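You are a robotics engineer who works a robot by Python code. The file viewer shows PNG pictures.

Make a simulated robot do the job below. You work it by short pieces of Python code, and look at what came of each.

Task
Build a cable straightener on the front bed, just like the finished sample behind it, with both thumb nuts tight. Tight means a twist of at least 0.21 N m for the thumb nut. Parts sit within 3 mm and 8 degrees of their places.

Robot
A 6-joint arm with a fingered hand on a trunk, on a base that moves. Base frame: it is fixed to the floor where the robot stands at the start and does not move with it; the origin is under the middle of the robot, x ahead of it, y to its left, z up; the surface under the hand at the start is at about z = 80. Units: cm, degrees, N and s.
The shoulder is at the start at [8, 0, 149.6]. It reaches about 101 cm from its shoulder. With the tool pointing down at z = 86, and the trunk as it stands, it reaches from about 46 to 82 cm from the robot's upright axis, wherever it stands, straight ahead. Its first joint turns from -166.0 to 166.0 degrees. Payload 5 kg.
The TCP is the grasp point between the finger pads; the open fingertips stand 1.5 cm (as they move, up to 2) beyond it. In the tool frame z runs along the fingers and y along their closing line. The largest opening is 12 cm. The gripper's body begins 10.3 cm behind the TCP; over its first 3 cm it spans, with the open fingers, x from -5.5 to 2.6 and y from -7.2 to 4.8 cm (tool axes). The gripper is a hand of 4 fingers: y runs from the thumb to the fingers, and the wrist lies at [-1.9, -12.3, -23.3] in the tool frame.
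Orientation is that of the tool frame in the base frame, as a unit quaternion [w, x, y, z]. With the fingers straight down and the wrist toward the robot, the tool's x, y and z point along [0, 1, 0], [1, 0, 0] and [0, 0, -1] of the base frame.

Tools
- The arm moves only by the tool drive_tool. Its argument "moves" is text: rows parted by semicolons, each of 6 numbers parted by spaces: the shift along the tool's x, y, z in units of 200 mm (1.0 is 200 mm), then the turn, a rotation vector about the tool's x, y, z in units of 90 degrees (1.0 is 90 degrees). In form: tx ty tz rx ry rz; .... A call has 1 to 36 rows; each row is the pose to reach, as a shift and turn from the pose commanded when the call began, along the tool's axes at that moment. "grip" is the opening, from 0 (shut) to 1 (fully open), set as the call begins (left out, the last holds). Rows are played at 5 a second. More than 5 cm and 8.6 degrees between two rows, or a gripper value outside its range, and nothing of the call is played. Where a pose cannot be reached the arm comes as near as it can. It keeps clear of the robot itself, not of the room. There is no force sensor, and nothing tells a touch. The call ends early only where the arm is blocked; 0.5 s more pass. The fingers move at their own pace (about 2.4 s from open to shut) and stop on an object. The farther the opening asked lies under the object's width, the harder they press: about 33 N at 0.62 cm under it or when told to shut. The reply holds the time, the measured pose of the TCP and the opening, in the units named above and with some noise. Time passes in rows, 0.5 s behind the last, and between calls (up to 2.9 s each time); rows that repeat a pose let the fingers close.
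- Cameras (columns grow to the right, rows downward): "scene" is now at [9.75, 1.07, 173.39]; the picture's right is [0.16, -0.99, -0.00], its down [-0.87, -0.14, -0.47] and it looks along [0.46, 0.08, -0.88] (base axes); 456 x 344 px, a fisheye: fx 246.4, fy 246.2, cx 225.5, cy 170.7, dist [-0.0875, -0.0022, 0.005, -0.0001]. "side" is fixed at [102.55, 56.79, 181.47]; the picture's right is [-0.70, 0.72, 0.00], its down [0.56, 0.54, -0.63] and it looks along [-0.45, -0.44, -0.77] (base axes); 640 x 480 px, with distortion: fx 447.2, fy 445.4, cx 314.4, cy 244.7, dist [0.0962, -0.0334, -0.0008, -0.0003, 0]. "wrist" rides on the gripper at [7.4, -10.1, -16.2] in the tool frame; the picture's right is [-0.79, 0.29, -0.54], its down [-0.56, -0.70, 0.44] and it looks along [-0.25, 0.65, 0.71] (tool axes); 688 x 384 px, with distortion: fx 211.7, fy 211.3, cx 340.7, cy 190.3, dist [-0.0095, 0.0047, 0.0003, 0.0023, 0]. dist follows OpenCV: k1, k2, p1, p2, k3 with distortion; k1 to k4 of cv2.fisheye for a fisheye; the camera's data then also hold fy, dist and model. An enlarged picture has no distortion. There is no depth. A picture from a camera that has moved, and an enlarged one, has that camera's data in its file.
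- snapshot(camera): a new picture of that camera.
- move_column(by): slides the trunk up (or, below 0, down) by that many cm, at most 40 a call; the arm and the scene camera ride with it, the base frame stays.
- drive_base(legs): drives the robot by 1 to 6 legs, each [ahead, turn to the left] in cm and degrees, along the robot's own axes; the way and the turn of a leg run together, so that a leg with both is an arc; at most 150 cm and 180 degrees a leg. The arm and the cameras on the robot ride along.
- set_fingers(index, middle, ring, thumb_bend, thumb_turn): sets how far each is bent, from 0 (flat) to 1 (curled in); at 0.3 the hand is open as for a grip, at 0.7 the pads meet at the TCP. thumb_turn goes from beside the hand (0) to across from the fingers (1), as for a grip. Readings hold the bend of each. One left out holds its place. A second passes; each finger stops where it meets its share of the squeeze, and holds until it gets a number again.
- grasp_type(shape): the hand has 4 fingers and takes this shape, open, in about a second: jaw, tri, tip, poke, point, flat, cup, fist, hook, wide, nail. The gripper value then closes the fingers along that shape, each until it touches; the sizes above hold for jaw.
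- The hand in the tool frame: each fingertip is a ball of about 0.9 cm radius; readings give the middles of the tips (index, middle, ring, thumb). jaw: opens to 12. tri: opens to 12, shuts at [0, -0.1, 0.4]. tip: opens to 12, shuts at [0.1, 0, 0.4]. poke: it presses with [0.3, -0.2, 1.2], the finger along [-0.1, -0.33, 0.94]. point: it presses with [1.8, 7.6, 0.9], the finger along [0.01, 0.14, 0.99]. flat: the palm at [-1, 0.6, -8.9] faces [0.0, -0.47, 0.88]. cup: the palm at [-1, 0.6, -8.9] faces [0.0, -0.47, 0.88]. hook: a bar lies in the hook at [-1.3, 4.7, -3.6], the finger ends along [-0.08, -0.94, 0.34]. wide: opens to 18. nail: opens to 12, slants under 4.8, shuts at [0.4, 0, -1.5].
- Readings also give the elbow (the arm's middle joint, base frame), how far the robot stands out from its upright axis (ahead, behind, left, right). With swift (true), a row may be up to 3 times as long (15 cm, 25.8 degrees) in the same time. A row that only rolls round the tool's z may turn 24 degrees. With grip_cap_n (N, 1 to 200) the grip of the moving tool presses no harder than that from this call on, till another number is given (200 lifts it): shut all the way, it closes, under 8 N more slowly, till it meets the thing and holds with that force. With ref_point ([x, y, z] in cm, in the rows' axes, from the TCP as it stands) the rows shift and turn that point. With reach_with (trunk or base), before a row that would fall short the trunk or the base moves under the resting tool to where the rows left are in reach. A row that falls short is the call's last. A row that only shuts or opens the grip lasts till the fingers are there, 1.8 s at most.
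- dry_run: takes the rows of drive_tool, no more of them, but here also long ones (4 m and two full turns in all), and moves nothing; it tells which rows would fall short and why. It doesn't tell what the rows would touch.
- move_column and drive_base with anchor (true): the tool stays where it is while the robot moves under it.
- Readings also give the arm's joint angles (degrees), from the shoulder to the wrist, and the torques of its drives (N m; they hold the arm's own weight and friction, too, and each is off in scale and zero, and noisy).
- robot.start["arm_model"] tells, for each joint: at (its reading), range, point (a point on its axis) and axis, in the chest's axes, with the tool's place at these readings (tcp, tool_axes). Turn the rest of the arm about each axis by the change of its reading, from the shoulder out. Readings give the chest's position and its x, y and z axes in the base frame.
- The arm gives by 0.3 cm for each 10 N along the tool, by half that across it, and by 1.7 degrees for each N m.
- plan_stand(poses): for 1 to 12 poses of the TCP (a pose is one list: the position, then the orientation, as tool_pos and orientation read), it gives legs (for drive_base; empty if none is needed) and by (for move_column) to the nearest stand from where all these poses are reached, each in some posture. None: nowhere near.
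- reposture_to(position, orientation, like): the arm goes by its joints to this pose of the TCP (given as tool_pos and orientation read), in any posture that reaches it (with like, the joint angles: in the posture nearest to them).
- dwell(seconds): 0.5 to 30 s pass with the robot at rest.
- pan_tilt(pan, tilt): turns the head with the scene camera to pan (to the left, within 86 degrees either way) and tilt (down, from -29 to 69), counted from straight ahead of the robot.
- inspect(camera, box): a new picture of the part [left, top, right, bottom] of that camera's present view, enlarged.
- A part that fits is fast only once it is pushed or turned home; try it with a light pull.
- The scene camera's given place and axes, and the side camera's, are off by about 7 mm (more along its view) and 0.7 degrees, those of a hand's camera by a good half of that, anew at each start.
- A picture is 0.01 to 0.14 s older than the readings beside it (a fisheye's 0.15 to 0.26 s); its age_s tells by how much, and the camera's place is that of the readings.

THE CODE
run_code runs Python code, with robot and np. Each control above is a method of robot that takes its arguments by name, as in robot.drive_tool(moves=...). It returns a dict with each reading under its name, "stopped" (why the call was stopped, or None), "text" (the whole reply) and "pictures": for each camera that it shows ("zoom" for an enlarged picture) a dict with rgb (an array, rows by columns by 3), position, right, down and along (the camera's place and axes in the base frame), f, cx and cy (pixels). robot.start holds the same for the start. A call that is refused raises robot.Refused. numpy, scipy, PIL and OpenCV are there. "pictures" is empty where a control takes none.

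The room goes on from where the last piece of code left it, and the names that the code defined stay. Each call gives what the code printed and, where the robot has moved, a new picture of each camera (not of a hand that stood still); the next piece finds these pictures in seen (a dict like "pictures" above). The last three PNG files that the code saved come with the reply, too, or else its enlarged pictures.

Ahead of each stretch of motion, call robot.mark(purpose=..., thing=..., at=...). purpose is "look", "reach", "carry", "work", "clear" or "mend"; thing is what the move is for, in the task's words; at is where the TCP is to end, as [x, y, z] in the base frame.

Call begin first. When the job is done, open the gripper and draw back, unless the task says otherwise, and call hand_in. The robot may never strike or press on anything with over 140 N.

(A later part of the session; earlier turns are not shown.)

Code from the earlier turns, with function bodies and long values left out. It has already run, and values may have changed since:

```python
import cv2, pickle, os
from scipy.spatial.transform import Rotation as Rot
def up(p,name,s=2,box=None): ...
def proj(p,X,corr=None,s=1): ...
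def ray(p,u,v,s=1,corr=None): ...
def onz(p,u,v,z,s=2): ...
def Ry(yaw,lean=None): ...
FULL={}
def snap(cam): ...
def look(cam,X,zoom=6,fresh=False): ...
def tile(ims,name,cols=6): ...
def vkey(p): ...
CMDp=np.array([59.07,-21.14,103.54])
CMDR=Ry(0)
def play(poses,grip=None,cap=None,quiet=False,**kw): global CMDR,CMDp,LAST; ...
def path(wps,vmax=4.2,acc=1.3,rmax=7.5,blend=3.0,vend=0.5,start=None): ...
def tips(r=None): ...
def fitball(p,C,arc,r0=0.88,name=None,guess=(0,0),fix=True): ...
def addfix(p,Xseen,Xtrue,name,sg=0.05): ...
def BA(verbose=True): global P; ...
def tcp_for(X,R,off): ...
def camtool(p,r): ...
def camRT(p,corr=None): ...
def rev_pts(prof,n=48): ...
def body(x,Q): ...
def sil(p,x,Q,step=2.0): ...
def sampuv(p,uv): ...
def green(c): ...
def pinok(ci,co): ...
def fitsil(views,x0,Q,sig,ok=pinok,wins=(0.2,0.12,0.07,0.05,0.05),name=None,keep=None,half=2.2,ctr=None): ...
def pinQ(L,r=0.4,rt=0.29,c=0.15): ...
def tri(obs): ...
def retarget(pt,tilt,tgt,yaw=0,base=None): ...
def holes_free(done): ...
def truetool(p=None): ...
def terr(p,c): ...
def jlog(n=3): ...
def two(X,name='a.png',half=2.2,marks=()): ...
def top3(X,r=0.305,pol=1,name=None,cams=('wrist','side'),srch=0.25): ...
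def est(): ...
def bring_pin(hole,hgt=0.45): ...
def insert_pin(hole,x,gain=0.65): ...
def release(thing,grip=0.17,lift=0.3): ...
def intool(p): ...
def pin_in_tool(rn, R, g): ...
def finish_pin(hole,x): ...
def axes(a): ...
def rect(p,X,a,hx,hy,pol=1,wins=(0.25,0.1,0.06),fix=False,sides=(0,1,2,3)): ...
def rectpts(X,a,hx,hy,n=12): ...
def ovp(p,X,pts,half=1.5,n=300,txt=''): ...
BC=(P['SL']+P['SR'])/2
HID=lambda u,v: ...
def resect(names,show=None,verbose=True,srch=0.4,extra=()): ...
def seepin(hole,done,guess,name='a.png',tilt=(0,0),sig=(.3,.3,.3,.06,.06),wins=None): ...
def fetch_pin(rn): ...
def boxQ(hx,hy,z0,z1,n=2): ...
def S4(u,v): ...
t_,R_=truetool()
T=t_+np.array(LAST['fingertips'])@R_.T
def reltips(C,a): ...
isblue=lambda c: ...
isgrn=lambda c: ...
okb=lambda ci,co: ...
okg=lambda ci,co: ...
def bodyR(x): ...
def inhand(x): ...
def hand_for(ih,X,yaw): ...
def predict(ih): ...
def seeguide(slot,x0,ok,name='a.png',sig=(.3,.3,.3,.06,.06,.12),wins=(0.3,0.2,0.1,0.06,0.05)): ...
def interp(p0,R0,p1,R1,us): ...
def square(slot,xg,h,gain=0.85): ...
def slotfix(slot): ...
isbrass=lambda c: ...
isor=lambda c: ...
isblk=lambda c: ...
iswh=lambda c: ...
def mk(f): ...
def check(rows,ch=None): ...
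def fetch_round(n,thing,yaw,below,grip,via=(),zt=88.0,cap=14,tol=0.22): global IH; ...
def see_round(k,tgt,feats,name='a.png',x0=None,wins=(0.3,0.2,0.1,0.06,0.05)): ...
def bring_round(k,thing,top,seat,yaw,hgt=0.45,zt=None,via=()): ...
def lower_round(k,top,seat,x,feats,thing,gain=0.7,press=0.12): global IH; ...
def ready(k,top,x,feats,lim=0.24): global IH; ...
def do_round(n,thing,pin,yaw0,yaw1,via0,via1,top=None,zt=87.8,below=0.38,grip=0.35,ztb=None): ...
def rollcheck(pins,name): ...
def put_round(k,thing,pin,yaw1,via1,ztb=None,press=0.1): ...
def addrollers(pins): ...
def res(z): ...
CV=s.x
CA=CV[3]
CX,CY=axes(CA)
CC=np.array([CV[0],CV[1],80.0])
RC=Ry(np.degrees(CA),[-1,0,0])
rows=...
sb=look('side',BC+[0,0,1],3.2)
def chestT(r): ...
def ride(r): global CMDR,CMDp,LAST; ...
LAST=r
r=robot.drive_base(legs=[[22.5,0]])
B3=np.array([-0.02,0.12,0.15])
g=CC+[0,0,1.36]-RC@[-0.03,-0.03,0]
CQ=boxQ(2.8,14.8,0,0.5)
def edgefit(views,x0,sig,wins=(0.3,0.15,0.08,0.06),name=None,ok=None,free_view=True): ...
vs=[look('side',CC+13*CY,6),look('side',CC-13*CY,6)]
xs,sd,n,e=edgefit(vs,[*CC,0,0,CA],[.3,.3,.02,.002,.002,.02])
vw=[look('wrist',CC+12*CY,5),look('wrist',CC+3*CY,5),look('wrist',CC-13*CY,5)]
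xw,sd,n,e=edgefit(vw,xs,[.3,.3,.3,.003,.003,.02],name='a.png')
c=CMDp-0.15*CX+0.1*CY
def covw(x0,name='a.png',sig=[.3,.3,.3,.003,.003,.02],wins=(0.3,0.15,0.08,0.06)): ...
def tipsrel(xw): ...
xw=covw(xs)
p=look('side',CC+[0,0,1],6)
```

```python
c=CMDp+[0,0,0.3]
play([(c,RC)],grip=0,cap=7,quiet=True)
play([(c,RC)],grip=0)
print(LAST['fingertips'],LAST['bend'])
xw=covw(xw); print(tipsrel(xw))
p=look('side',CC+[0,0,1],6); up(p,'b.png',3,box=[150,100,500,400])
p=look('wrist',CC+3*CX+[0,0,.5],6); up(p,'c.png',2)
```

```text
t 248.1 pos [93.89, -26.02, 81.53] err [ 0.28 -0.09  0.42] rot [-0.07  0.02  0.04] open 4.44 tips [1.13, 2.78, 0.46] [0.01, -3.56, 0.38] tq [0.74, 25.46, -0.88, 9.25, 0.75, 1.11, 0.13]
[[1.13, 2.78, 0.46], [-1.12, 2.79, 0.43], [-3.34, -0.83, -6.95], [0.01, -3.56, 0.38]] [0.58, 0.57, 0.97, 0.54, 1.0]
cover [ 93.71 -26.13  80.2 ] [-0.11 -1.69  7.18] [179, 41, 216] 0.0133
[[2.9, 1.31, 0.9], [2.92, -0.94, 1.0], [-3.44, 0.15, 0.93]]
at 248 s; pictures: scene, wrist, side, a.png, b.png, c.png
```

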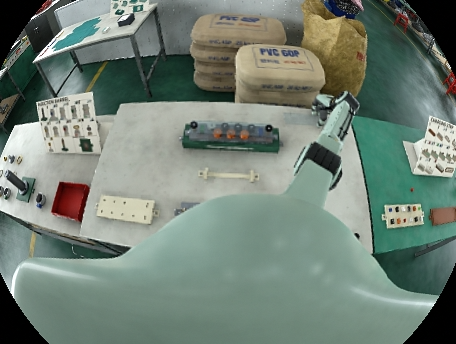

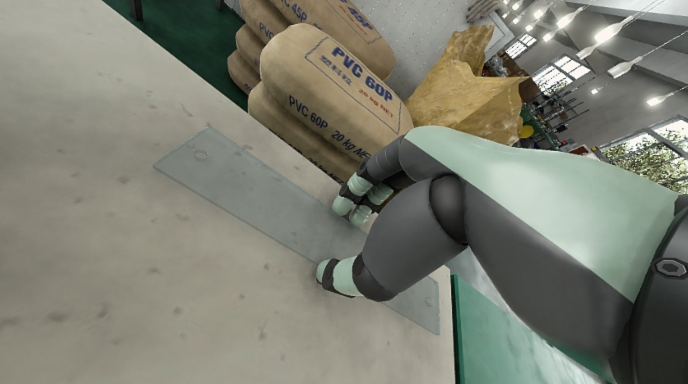

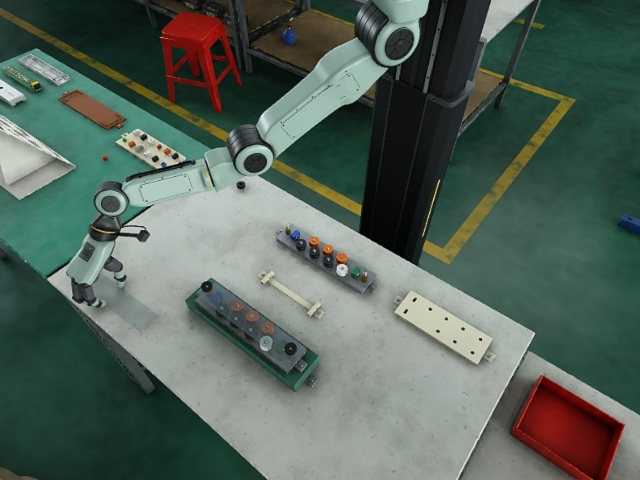

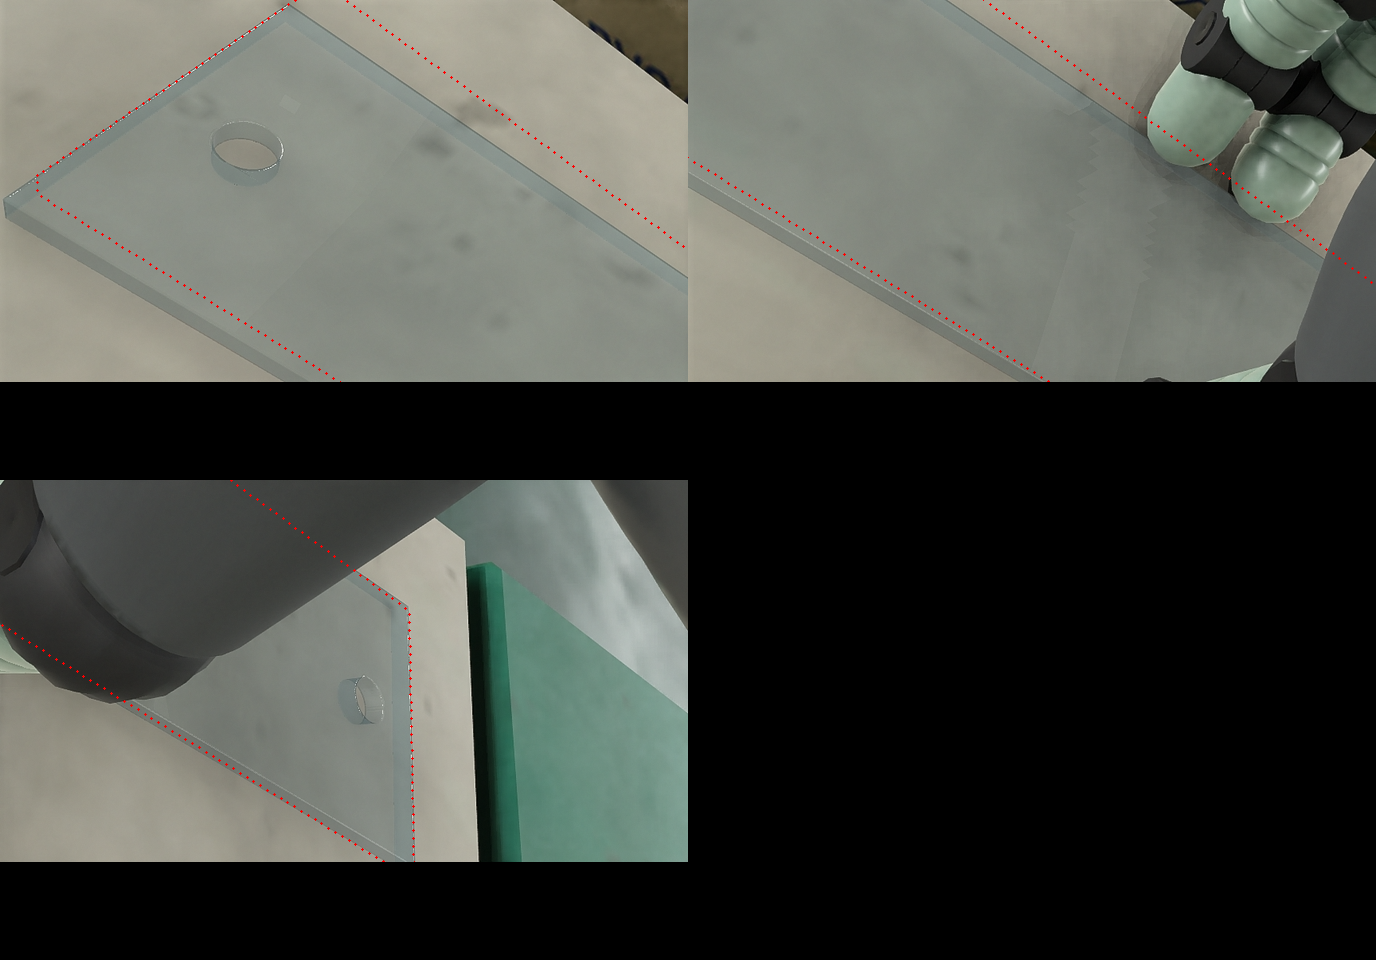

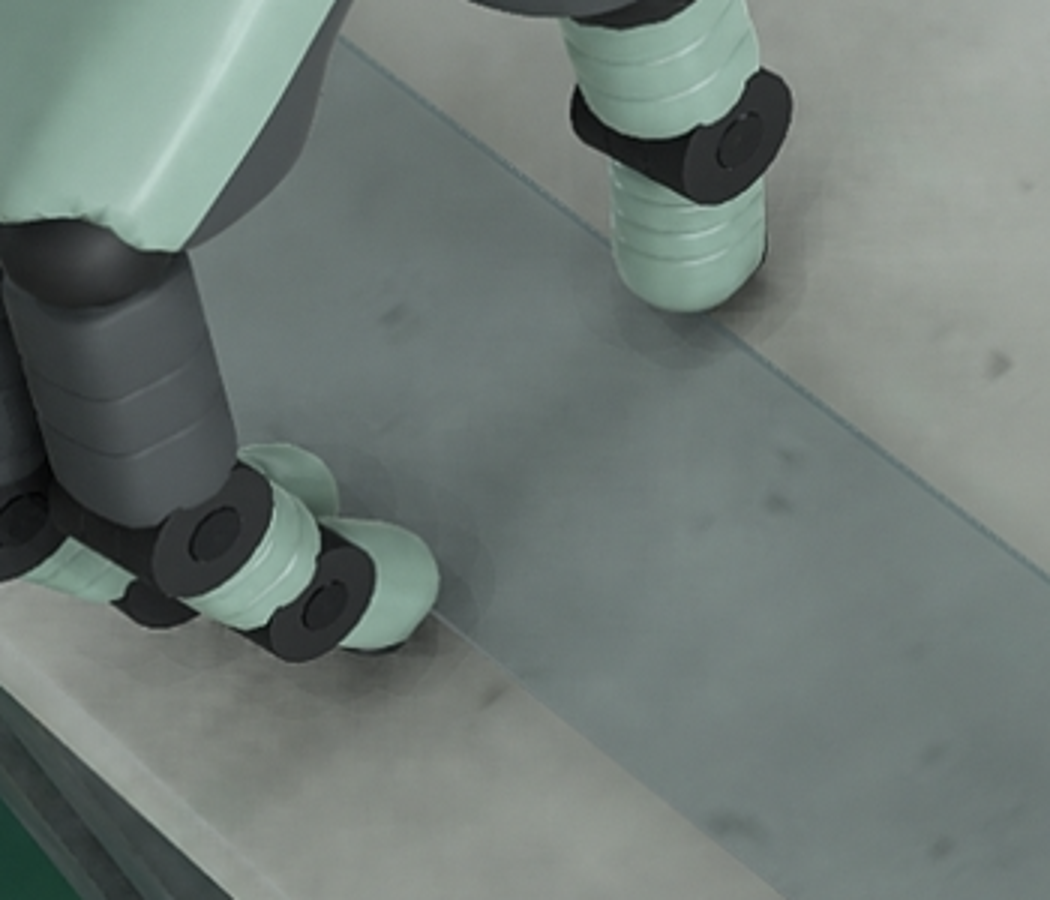

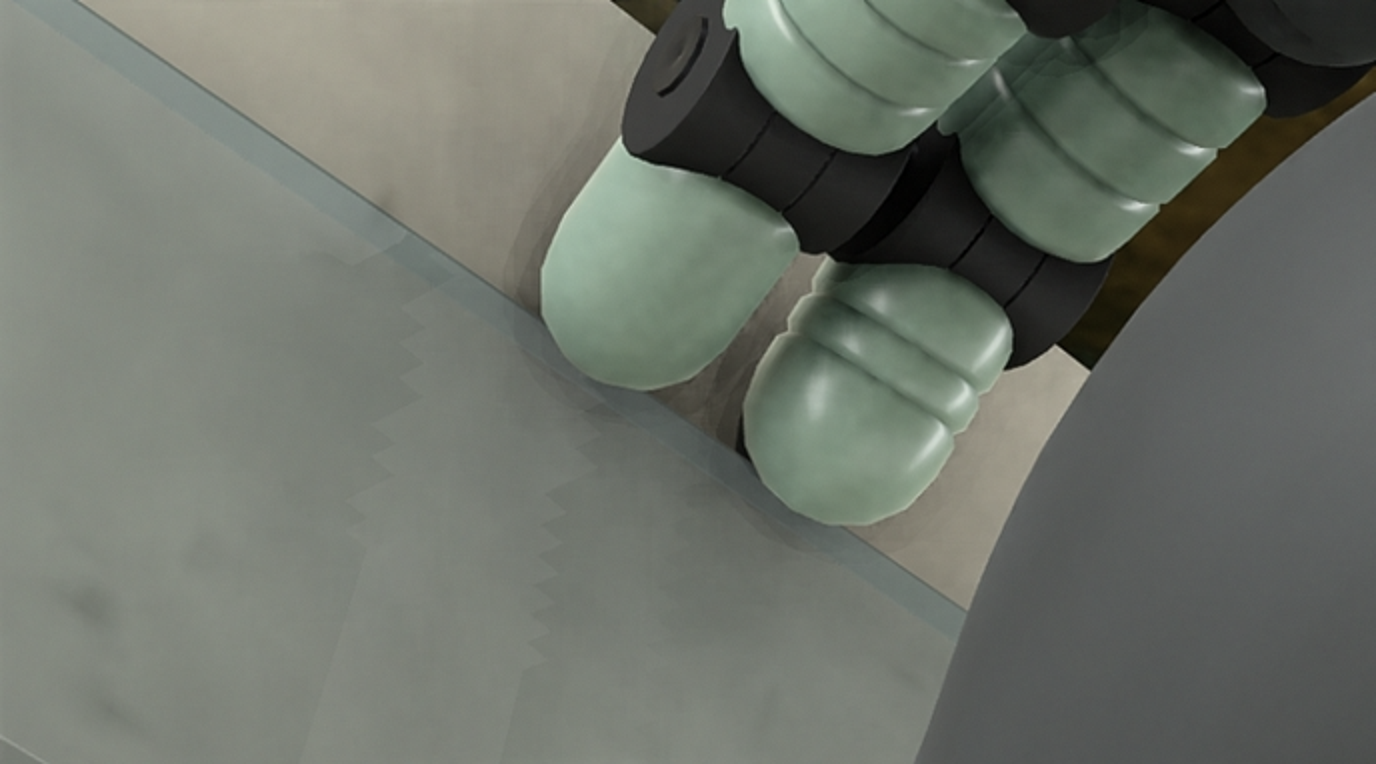

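```python
import inspect as _ins
print(CMDp, np.round(CMDR,3).tolist())
print(LAST['text'][:1800])
for c in ['wrist','side','scene']: snap(c)
up(FULL['wrist'],'w.png',1.5); up(FULL['side'],'s.png',1.5)
x0=np.array(xw,float).copy(); print(xw,xs,CC)
x0=np.array([*(CC-0.55*CX)[:2],80.02,0,0,np.radians(7.5)])
xw1=covw(x0)
print(tipsrel(xw1))
```

```text
[ 93.61349253 -25.92570635  81.11052357] [[-0.131, 0.991, 0.017], [0.991, 0.131, 0.002], [0.0, 0.017, -1.0]]
time_s: 248.1
tool_pos: [93.89, -26.02, 81.53]
orientation: [0.006, 0.659, 0.752, 0.006]
opening: 4.44
shape: tri
bend: [0.58, 0.57, 0.97, 0.54, 1.0]
fingertips: [[1.13, 2.78, 0.46], [-1.12, 2.79, 0.43], [-3.34, -0.83, -6.95], [0.01, -3.56, 0.38]]
joint angles: [26.1, 50.3, 0.0, 37.8, 23.7, -57.5, -40.9]
joint torques: [0.74, 25.46, -0.88, 9.25, 0.75, 1.11, 0.13]
elbow: [51.24, -14.77, 109.77]
joints allow a turn about the tool's z of: [80.0, -10.0]
trunk travel left (down, up): [-60.5, 23.5]
robot x, y, heading: [12.79, 0.21, 0.0]
stands out: [88.6, 29.6, 33.8, 35.6]
chest position: [12.67, 0.07, 132.76]
chest axes: [[1.0, 0.0021, 0.0008], [-0.0021, 1.0, -0.0001], [-0.0008, 0.0001, 1.0]]
head pan, tilt: [9.2, 61.9]
[ 9.37096488e+01 -2.61261585e+01  8.02044793e+01 -1.97690609e-03
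 -2.94744506e-02  1.25345642e-01] [ 9.37371134e+01 -2.58709017e+01  7.99845678e+01 -1.50319366e-03
  2.57112306e-03  1.30908506e-01] [ 93.7294498  -25.91891729  80.        ]
cover [ 93.52 -25.87  79.99] [ 0.04 -0.01  7.55] [504, 322, 320] 0.0025
[[3.06, 0.98, 1.17], [3.07, -1.27, 1.2], [-3.28, -0.14, 1.14]]
at 248 s; pictures: w.png, s.png, a.png
```

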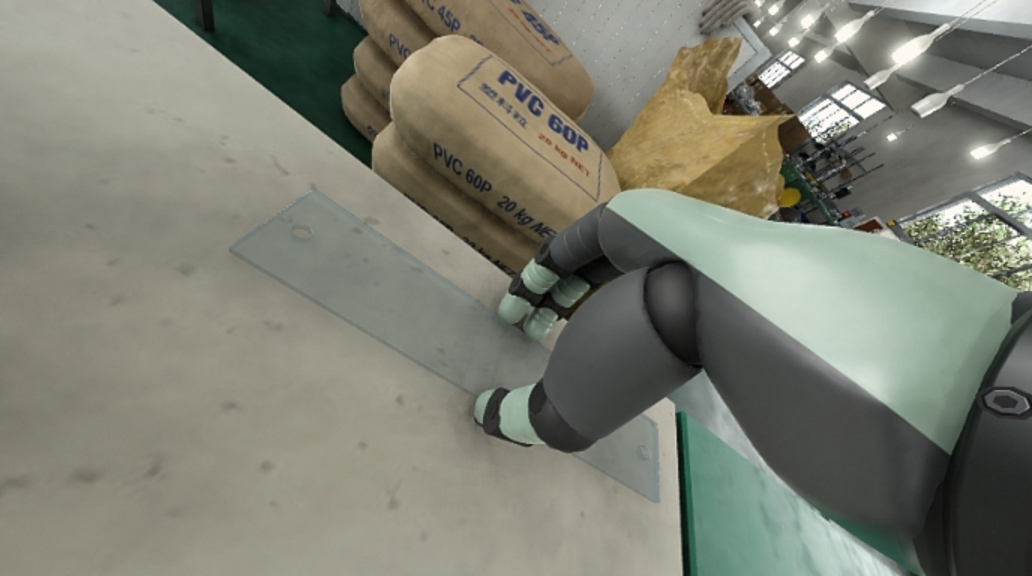

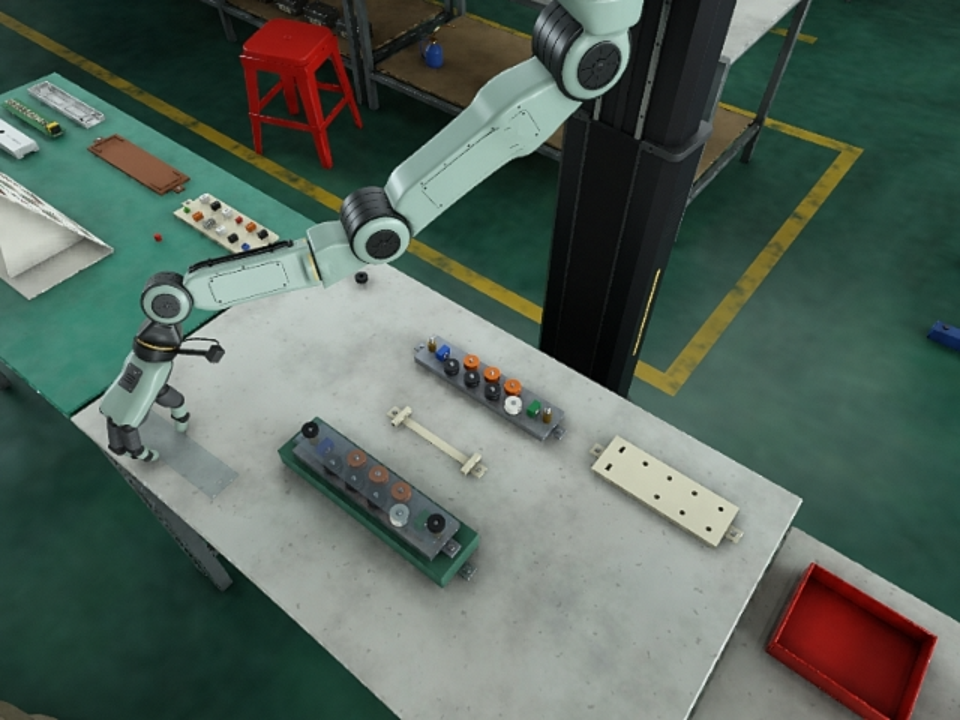

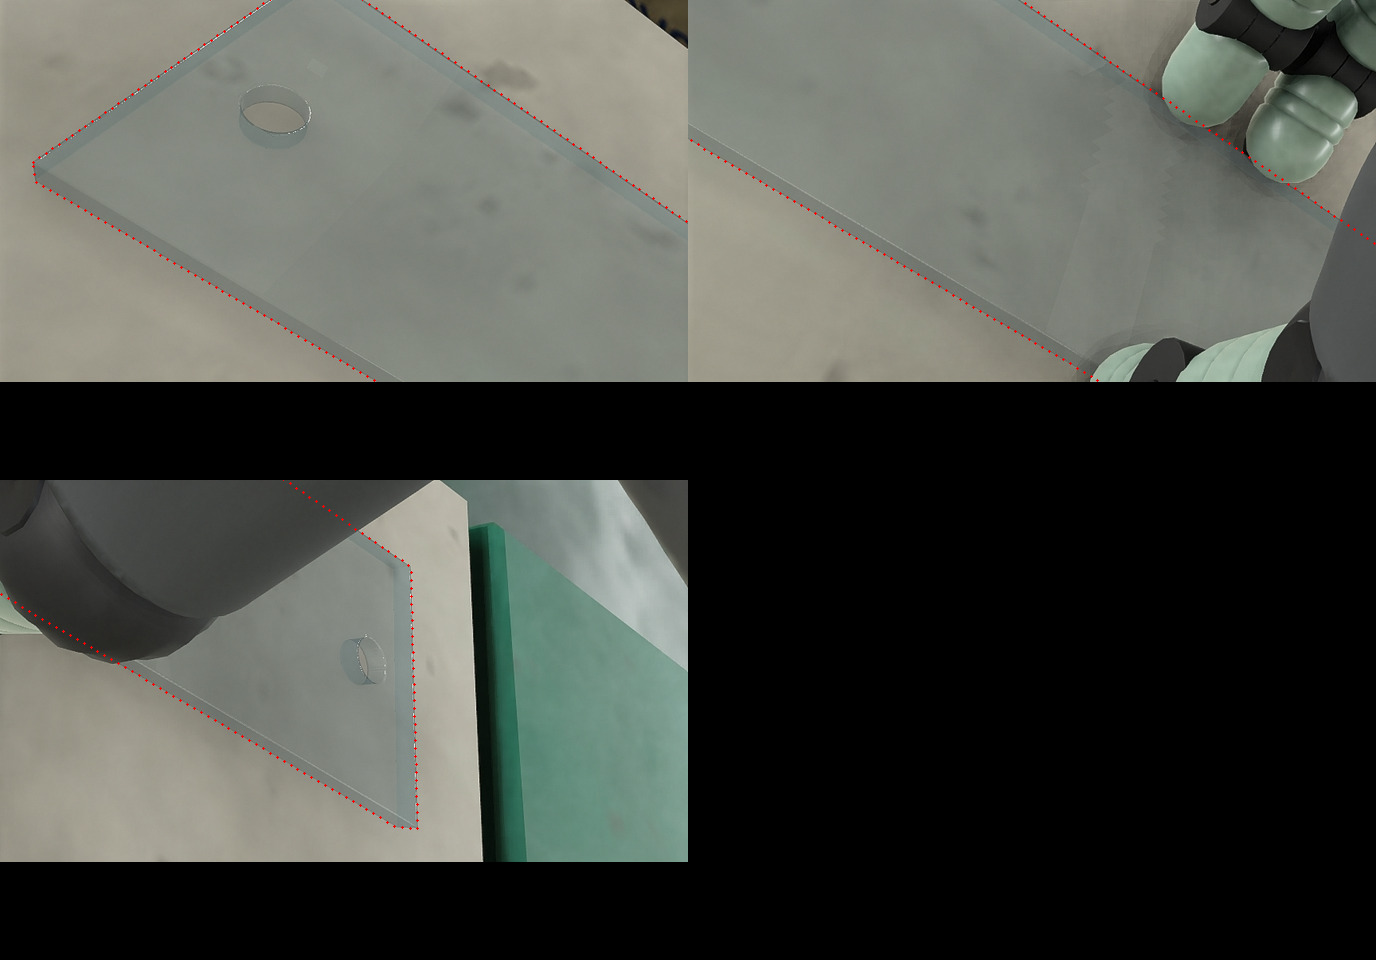

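```python
robot.mark(purpose='carry',thing='cover',at=[46.4,6.3,85.0])
p0=CMDp.copy()
play([(p0+[0,0,dz],CMDR) for dz in (0.3,0.6,0.9,1.2,1.5)])
x0=xw1.copy(); x0[2]+=0.0
print(LAST['fingertips'],LAST['bend'])
ims=[look('wrist',body(x0,np.array([0,s,0.])),4)['rgb'] for s in (12,2,-13)]
ims.append(np.ascontiguousarray(look('side',body(x0,np.array([0,4,0.])),5)['rgb']))
o=[]
for m in ims:
    im=np.zeros((480,688,3),np.uint8); im[:m.shape[0],:m.shape[1]]=m[:480,:688]; o.append(im)
tile(o,'a.png',2)
```

```text
t 249.4 pos [93.77, -26.1, 82.65] err [ 0.16 -0.17  0.04] rot [0.01 0.11 0.04] open 3.75 tips [1.1, 2.43, 0.47] [-0.03, -2.94, 0.22] tq [0.82, 30.63, -1.09, 10.61, 1.08, 1.24, 0.21]
[[1.1, 2.43, 0.47], [-1.12, 2.66, 0.32], [-3.36, -0.58, -7.73], [-0.03, -2.94, 0.22]] [0.6, 0.58, 1.0, 0.56, 1.0]
at 249 s; pictures: scene, wrist, side, a.png
```

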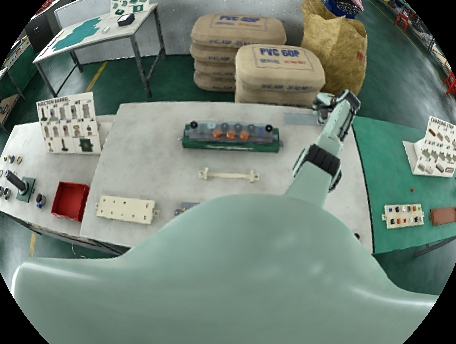

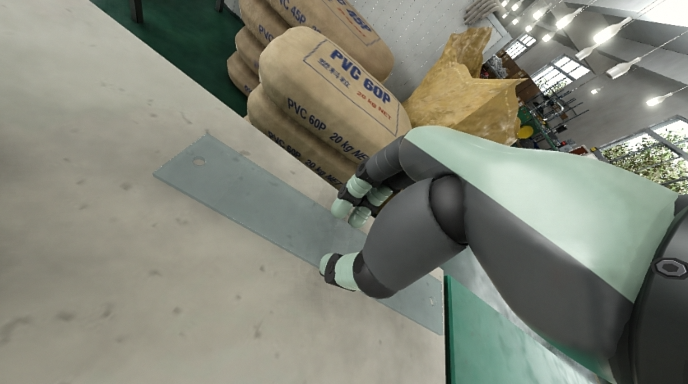

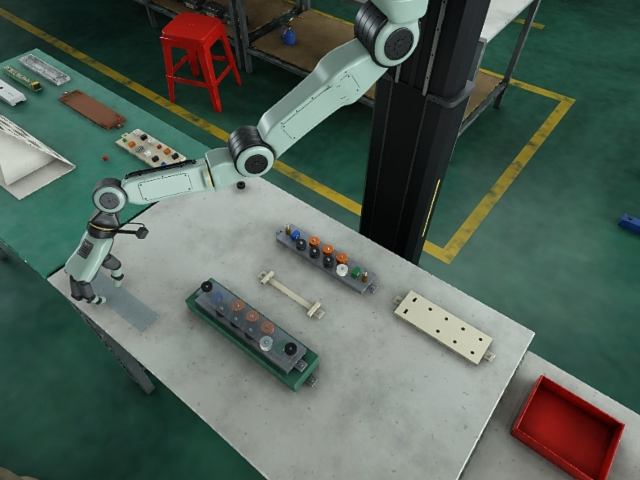

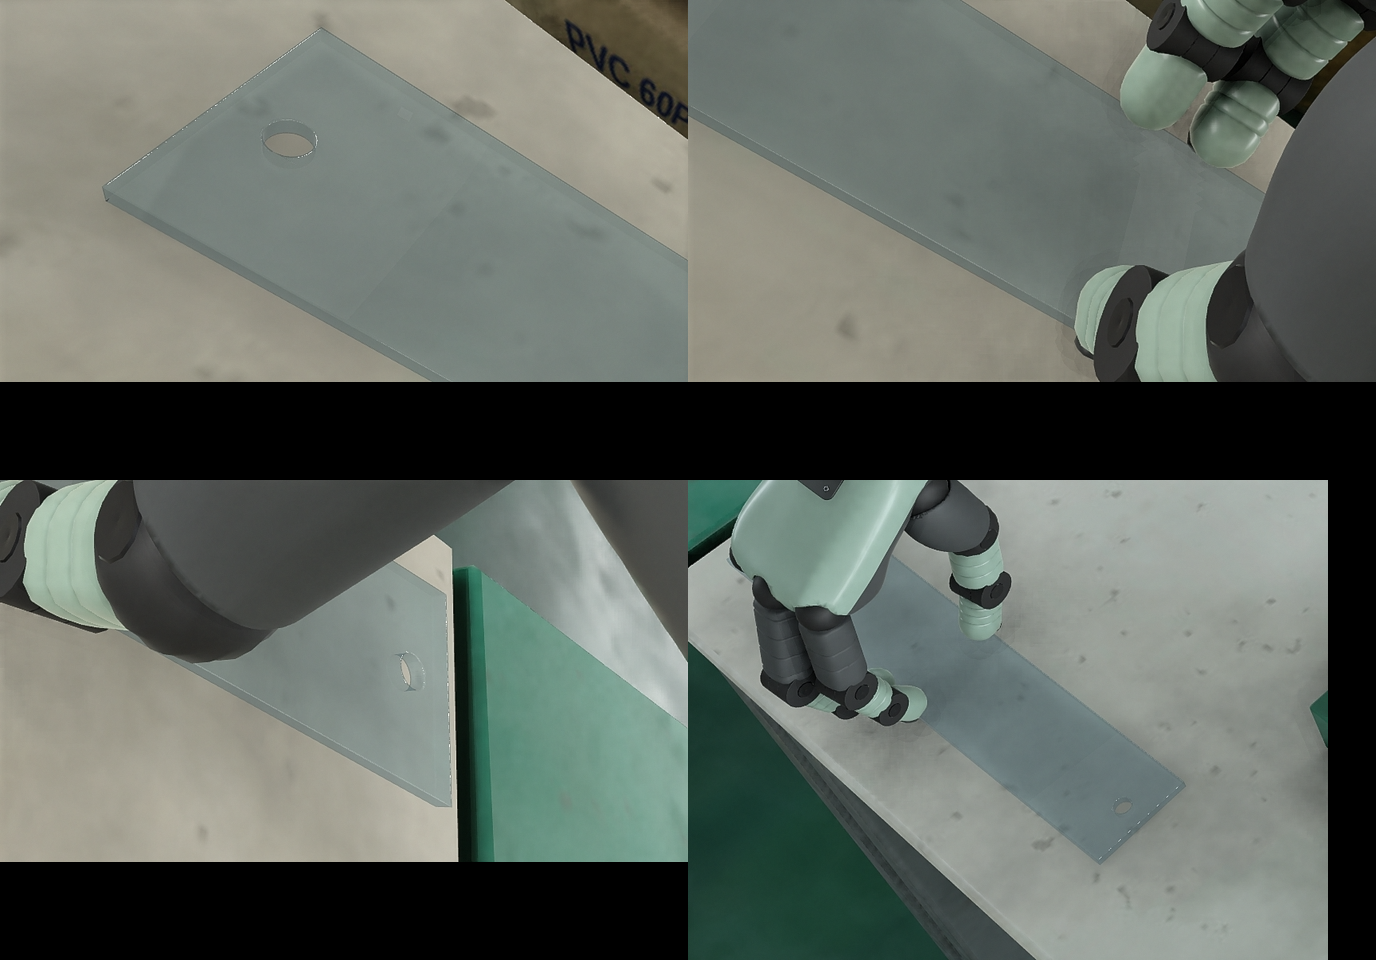

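```python
robot.mark(purpose='mend',thing='cover',at=[93.5,-25.9,80.5])
r=robot.grasp_type(shape='nail'); LAST=r; FULL.clear()
print(r['opening'],r['fingertips'],r['bend'])
play([(CMDp,CMDR)],grip=5.6/12,cap=30)
print(LAST['opening'],LAST['fingertips'],LAST['bend'],LAST['time_s'])
t_,R_=truetool(); T=t_+np.array(LAST['fingertips'])@R_.T; print(T)
ims=[look('wrist',T[0],6)['rgb'],look('wrist',T[3],6)['rgb'],look('side',T[0],6)['rgb'],look('side',T[3],6)['rgb']]
o=[]
for m in ims:
    im=np.zeros((480,688,3),np.uint8); im[:m.shape[0],:m.shape[1]]=m[:480,:688]; o.append(im)
tile(o,'a.png',2)
```

```text
10.87 [[0.28, 6.58, 0.4], [-1.16, -0.41, -5.32], [-3.28, -0.83, -6.77], [0.02, -6.78, 0.31]] [0.32, 0.91, 0.96, 0.34, 0.98]
t 252.1 pos [93.76, -26.1, 82.68] err [ 0.15 -0.17  0.07] rot [-0.07  0.02  0.04] open 5.68 tips [0.12, 3.71, -0.78] [0.08, -3.86, -0.9] tq [1.09, 29.47, -0.57, 11.1, 1.0, 1.17, 0.04]
5.68 [[0.12, 3.71, -0.78], [-1.12, -0.38, -5.49], [-3.28, -0.81, -6.61], [0.08, -3.86, -0.9]] [0.57, 0.93, 0.95, 0.42, 1.0] 252.1
Traceback (most recent call last):
  File "code89", line 6, in <module>
    t_,R_=truetool(); T=t_+np.array(LAST['fingertips'])@R_.T; print(T)
          ~~~~~~~~^^
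  File "code29", line 6, in truetool
    p=p or FULL['wrist']; Rc,t=camRT(p,VIEW.get(vkey(p),np.zeros(6))); R=Rc@CTR.T; return t-R@CTt,R
           ~~~~^^^^^^^^^
KeyError: 'wrist'
at 252 s; pictures: scene, wrist, side
```

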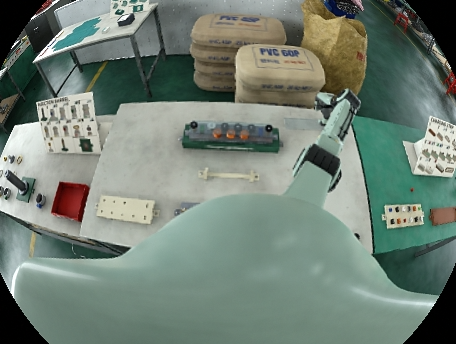

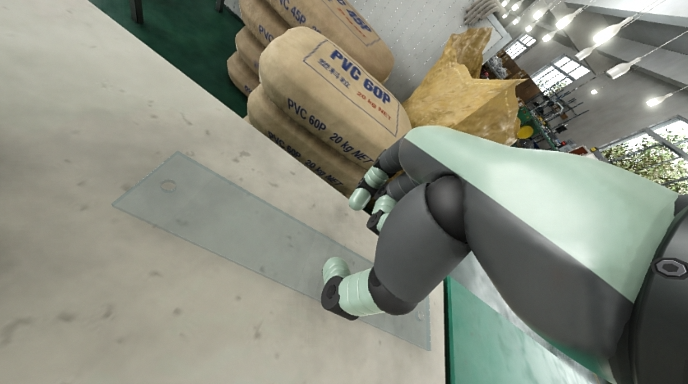

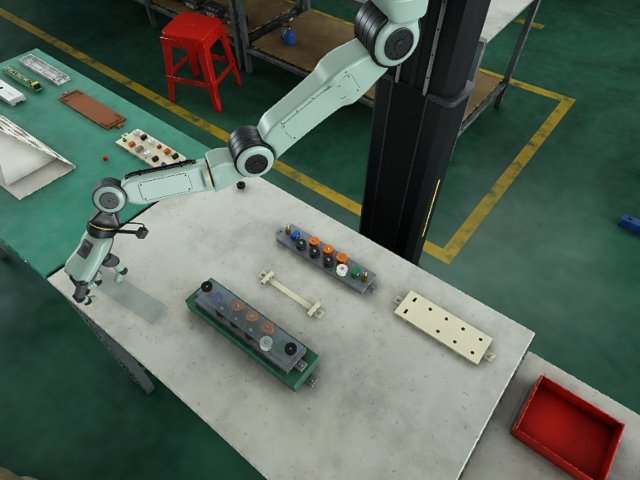

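```python
snap('wrist'); snap('side')
t_,R_=truetool(); T=t_+np.array(LAST['fingertips'])@R_.T; print(T)
def grid(ims,name='a.png',cols=2):
    o=[]
    for m in ims:
        m=m['rgb'] if isinstance(m,dict) else m
        im=np.zeros((480,688,3),np.uint8); im[:m.shape[0],:m.shape[1]]=m[:480,:688]; o.append(im)
    tile(o,name,cols)
grid([look('wrist',T[0],6),look('wrist',T[3],6),look('side',T[0],6),look('side',T[3],6)],'b.png')
f=FULL['wrist']
c1=onz(f,112,205,80.5); c2=onz(f,177,151,80.5); c3=onz(f,431,349,80.0); print(c1,c2,c3)
```

```text
[[ 97.50987409 -25.44676845  83.5617161 ]
 [ 93.54381732 -27.21713482  88.20778934]
 [ 93.38266008 -29.41619965  89.32270737]
 [ 90.00927928 -26.477291    83.56255825]]
[88.77676541 -4.58832686 80.5       ] [91.6967919  -3.09811708 80.5       ] [ 92.08636007 -14.10761156  80.        ]
at 252 s; pictures: b.png
```

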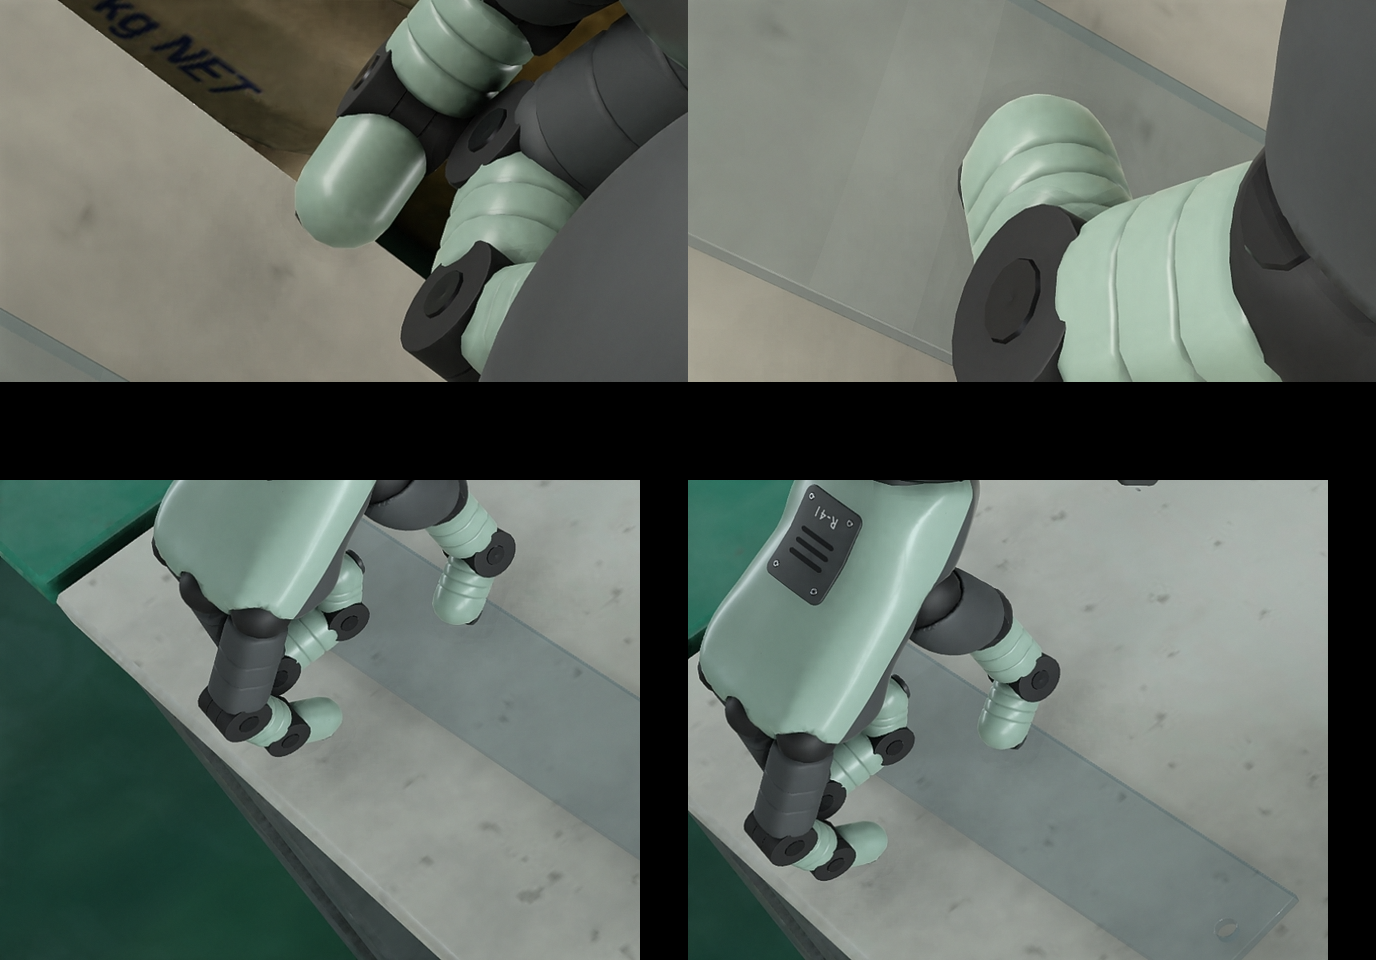

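```python
print({k:v for k,v in f.items() if k!='rgb'}, f['rgb'].shape)
print(proj(f,T[0]),proj(f,T[3]))
```

```text
{'position': array([ 82.58, -20.11,  98.71]), 'right': array([ 0.381 , -0.7451,  0.5474]), 'down': array([-0.6131, -0.6468, -0.4536]), 'along': array([ 0.6921, -0.1628, -0.7032]), 'f': 211.7, 'cx': 340.7, 'cy': 190.3, 'fy': 211.3, 'dist': array([-0.0095,  0.0047,  0.0003,  0.0023,  0.    ]), 'model': 'radial', 'age_s': 0.118, 'cam': 'wrist'} (384, 688, 3)
[357.11114064 201.45652041] [334.81341545 272.75152417]
at 252 s; pictures: none, as the robot has not moved
```

```python
c1=onz(f,112,205,80.5,1); c2=onz(f,177,151,80.5,1); c3=onz(f,431,349,80.0,1); print(c1,c2,c3)
d=c1-c3; a=np.arctan2(-d[0],d[1]); mid=(c2+c3)/2
x0=np.array([mid[0],mid[1],80.02,0,0,a]); print(x0,np.degrees(a))
xw2=covw(x0,wins=(0.5,0.3,0.15,0.08,0.06),sig=[.5,.5,.05,.001,.001,.03])
print(tipsrel(xw2))
```

```text
[ 85.89437646 -12.20032062  80.5       ] [ 91.34661925 -11.09283599  80.5       ] [ 91.81647554 -41.86813432  80.        ]
[ 91.5815474  -26.48048516  80.02         0.           0.
   0.19702399] 11.288643262087781
cover [ 91.31 -26.08  80.06] [ 0.03  0.06 10.65] [396, 355, 298] 0.0028
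[[6.21, -0.52, 3.51], [1.98, -1.53, 8.15], [-1.35, -0.15, 3.5]]
at 252 s; pictures: a.png
```

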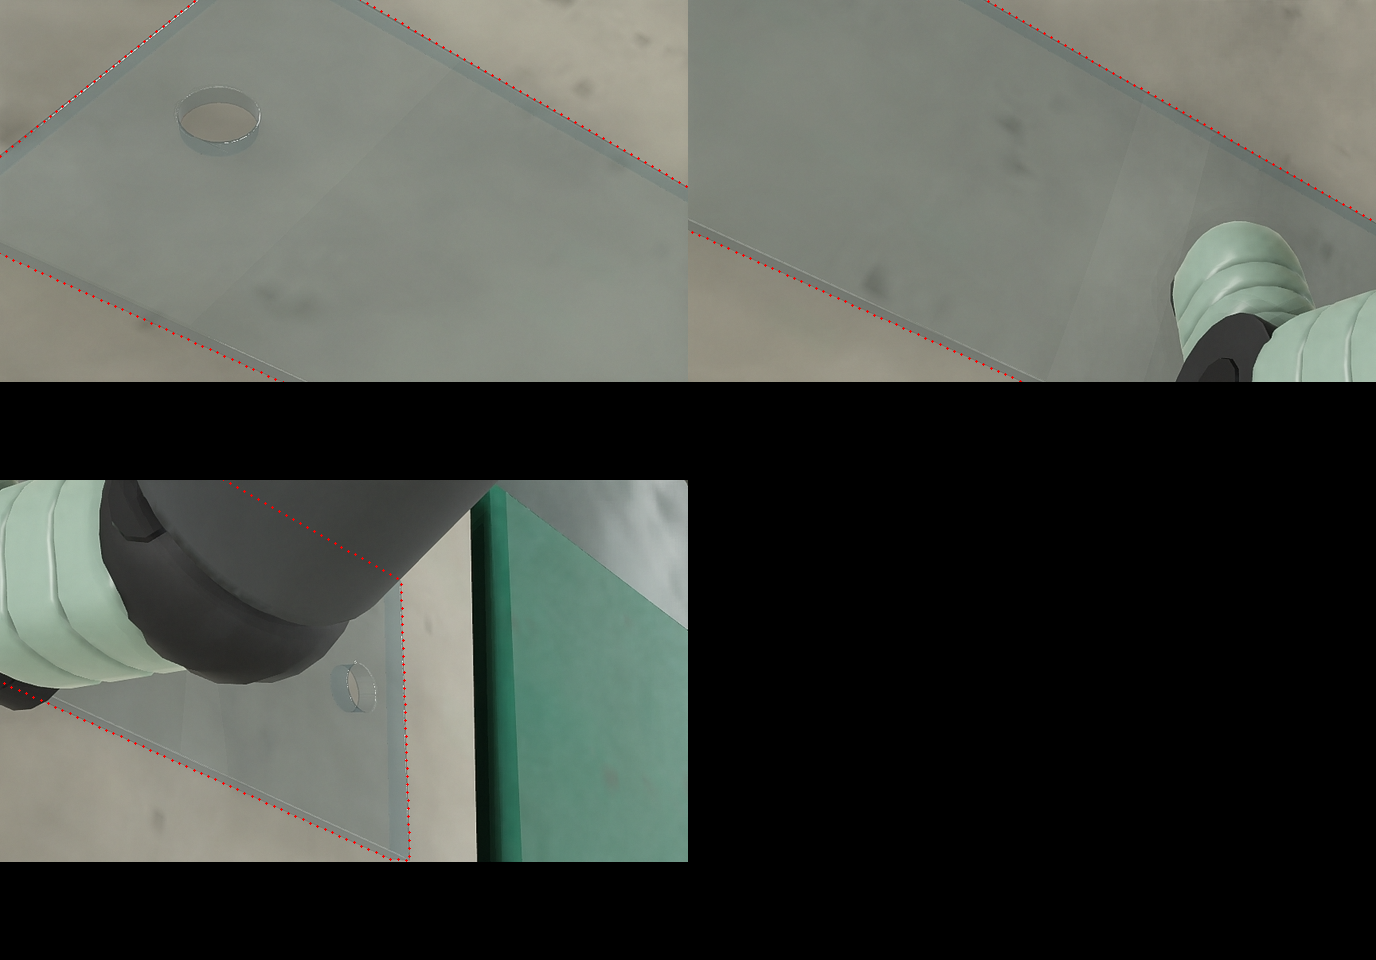

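```python
def crop(p,X,half=2.2,n=450,marks=()):
    k=p['f']/((X-camRT(p)[1])@camRT(p)[0][:,2]); c=proj(p,X); sc=n/(2*half*k)
    M=np.array([[sc,0,n/2-sc*c[0]],[0,sc,n/2-sc*c[1]]]); im=cv2.warpAffine(p['rgb'],M,(n,n),flags=cv2.INTER_CUBIC)
    for m in marks:
        for uv in np.atleast_2d(proj(p,m)): cv2.circle(im,tuple(np.round(M@[*uv,1]).astype(int).tolist()),2,(255,0,0),-1)
    return im,M
ims=[];PV={}
for cam in ['wrist','side']:
    for i in (0,3,1):
        p=look(cam,T[i],6); im,M=crop(p,T[i],2.6,450,[T[i]]); ims.append(im); PV[cam,i]=(p,M)
tile(ims,'a.png',3)
```

```text
at 252 s; pictures: a.png
```

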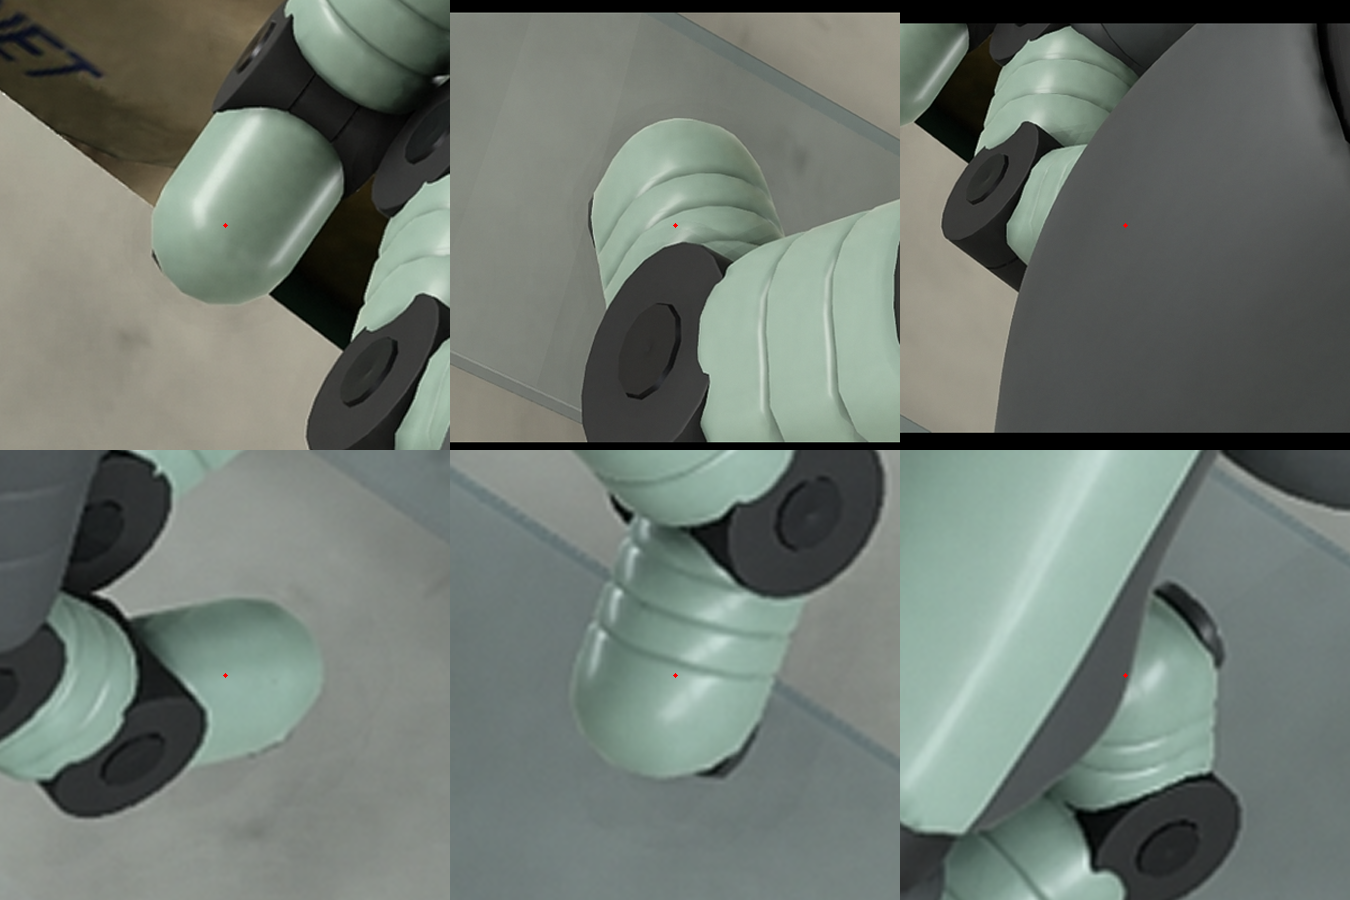

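```python
def cray(key,u,v):
    p,M=PV[key]; uv=np.linalg.solve(M[:,:2],np.array([u,v])-M[:,2]); return ray(p,*uv)
def tri2(a,b):
    A=np.zeros((3,3));B=np.zeros(3)
    for t,d in (a,b): Q=np.eye(3)-np.outer(d,d); A+=Q; B+=Q@t
    X=np.linalg.solve(A,B); return X,np.linalg.norm(np.cross(X-a[0],a[1]))*2
RB=bodyR(np.array([0,0,0,0,0,np.radians(7.5)]))
def rel(X,i): return np.round((X-T[i])@RB,2)
X,e=tri2(cray(('wrist',3),198,350),cray(('side',3),358,63)); print('thumb joint',rel(X,3),e)
X,e=tri2(cray(('wrist',0),262,40),cray(('side',0),135,310)); print('index joint',rel(X,0),e)
# ball centres from outlines
X,e=tri2(cray(('wrist',3),232,208),cray(('side',3),213,238)); print('thumb ball',rel(X,3),e)
X,e=tri2(cray(('wrist',0),228,230),cray(('side',0),246,222)); print('index ball',rel(X,0),e)
for a,b in [((139,205),(275,328)),((141,235),(310,275))]:
    X,e=tri2(cray(('wrist',3),*a),cray(('side',3),*b)); print('thumb nail',rel(X,3),e)
X,e=tri2(cray(('wrist',0),153,262),cray(('side',0),285,291)); print('index nail',rel(X,0),e)
for k in PV: print(k,np.round(cray(k,225,225)[1]@RB,2))
```

```text
thumb joint [-1.95  0.74  1.65] 0.07083113779865545
index joint [1.52 0.98 1.19] 0.20033175429902184
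thumb ball [ 0.2  0.  -0. ] 0.04835048429867575
index ball [-0.15  0.07  0.04] 0.19737573288871518
thumb nail [ 0.26  0.51 -1.37] 0.00377230849101758
thumb nail [-0.31  0.65 -0.79] 0.09748205314329443
index nail [-0.05  0.2  -1.26] 0.12296013612623925
('wrist', 0) [ 0.65 -0.34 -0.68]
('wrist', 3) [ 0.36 -0.42 -0.83]
('wrist', 1) [ 0.6  -0.53 -0.6 ]
('side', 0) [-0.13 -0.64 -0.76]
('side', 3) [-0.18 -0.63 -0.75]
('side', 1) [-0.16 -0.66 -0.74]
at 252 s; pictures: none, as the robot has not moved
```

```python
CC=np.array([*xw2[:2],80.03]); CA=np.degrees(xw2[5]); RBc=bodyR(np.array([0,0,0,0,0,xw2[5]])); CX,CY=RBc[:,0],RBc[:,1]
t_,R_=truetool(); off=t_-CMDp; print('true-cmd',off, np.degrees(Rot.from_matrix(R_@CMDR.T).as_rotvec()))
RC=Ry(CA)
tgt=CC+[0,0,1.55]-RC@np.array([0.12,-0.07,0])-off*[1,1,0]
robot.mark(purpose='reach',thing='cover',at=(tgt-[0,0,1.2]).round(2).tolist())
rows=interp((CMDp,CMDR),(tgt,RC),3) if False else path([(tgt,RC)],vmax=1.2,acc=0.6)
print(len(rows),check(rows))
play(rows+[rows[-1]],grip=4.8/12)
print(LAST['opening'],LAST['fingertips'],LAST['bend'])
snap('wrist'); xw3=covw(xw2,name=None); print(tipsrel(xw3))
t_,R_=truetool(); T=t_+np.array(LAST['fingertips'])@R_.T
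ims=[];PV={}
for cam in ['wrist','side']:
    for i in (0,3):
        p=look(cam,T[i],6); im,M=crop(p,T[i],2.6,450,[T[i]]); ims.append(im); PV[cam,i]=(p,M)
tile(ims,'a.png',2)
```

```text
true-cmd [ 0.24672105 -0.12462107  0.11298333] [-0.06084799  0.09076115  0.01471597]
3 (np.float64(0.0), array([ 26.,  46.,  44.,  23., -64., -43.]), array([ 27.,  48.,  47.,  24., -61., -40.]))
t 253.3 pos [91.35, -26.22, 81.67] err [ 0.2  -0.16  0.09] rot [-0.09  0.07 -0.1 ] open 4.79 tips [0.28, 3.28, -1.55] [0.25, -3.42, -1.76] tq [0.79, 28.3, -0.91, 10.51, 0.96, 1.01, 0.18]
4.79 [[0.28, 3.28, -1.55], [-1.23, -0.4, -5.54], [-3.3, -0.94, -6.49], [0.25, -3.42, -1.76]] [0.64, 0.93, 0.95, 0.43, 1.0]
cover [ 91.36 -26.11  80.01] [ 0.14  0.04 10.62] [517, 422, 228] 0.0021
[[3.27, 0.09, 3.21], [-0.41, -1.4, 7.21], [-3.43, 0.08, 3.43]]
at 253 s; pictures: scene, wrist, side, a.png
```

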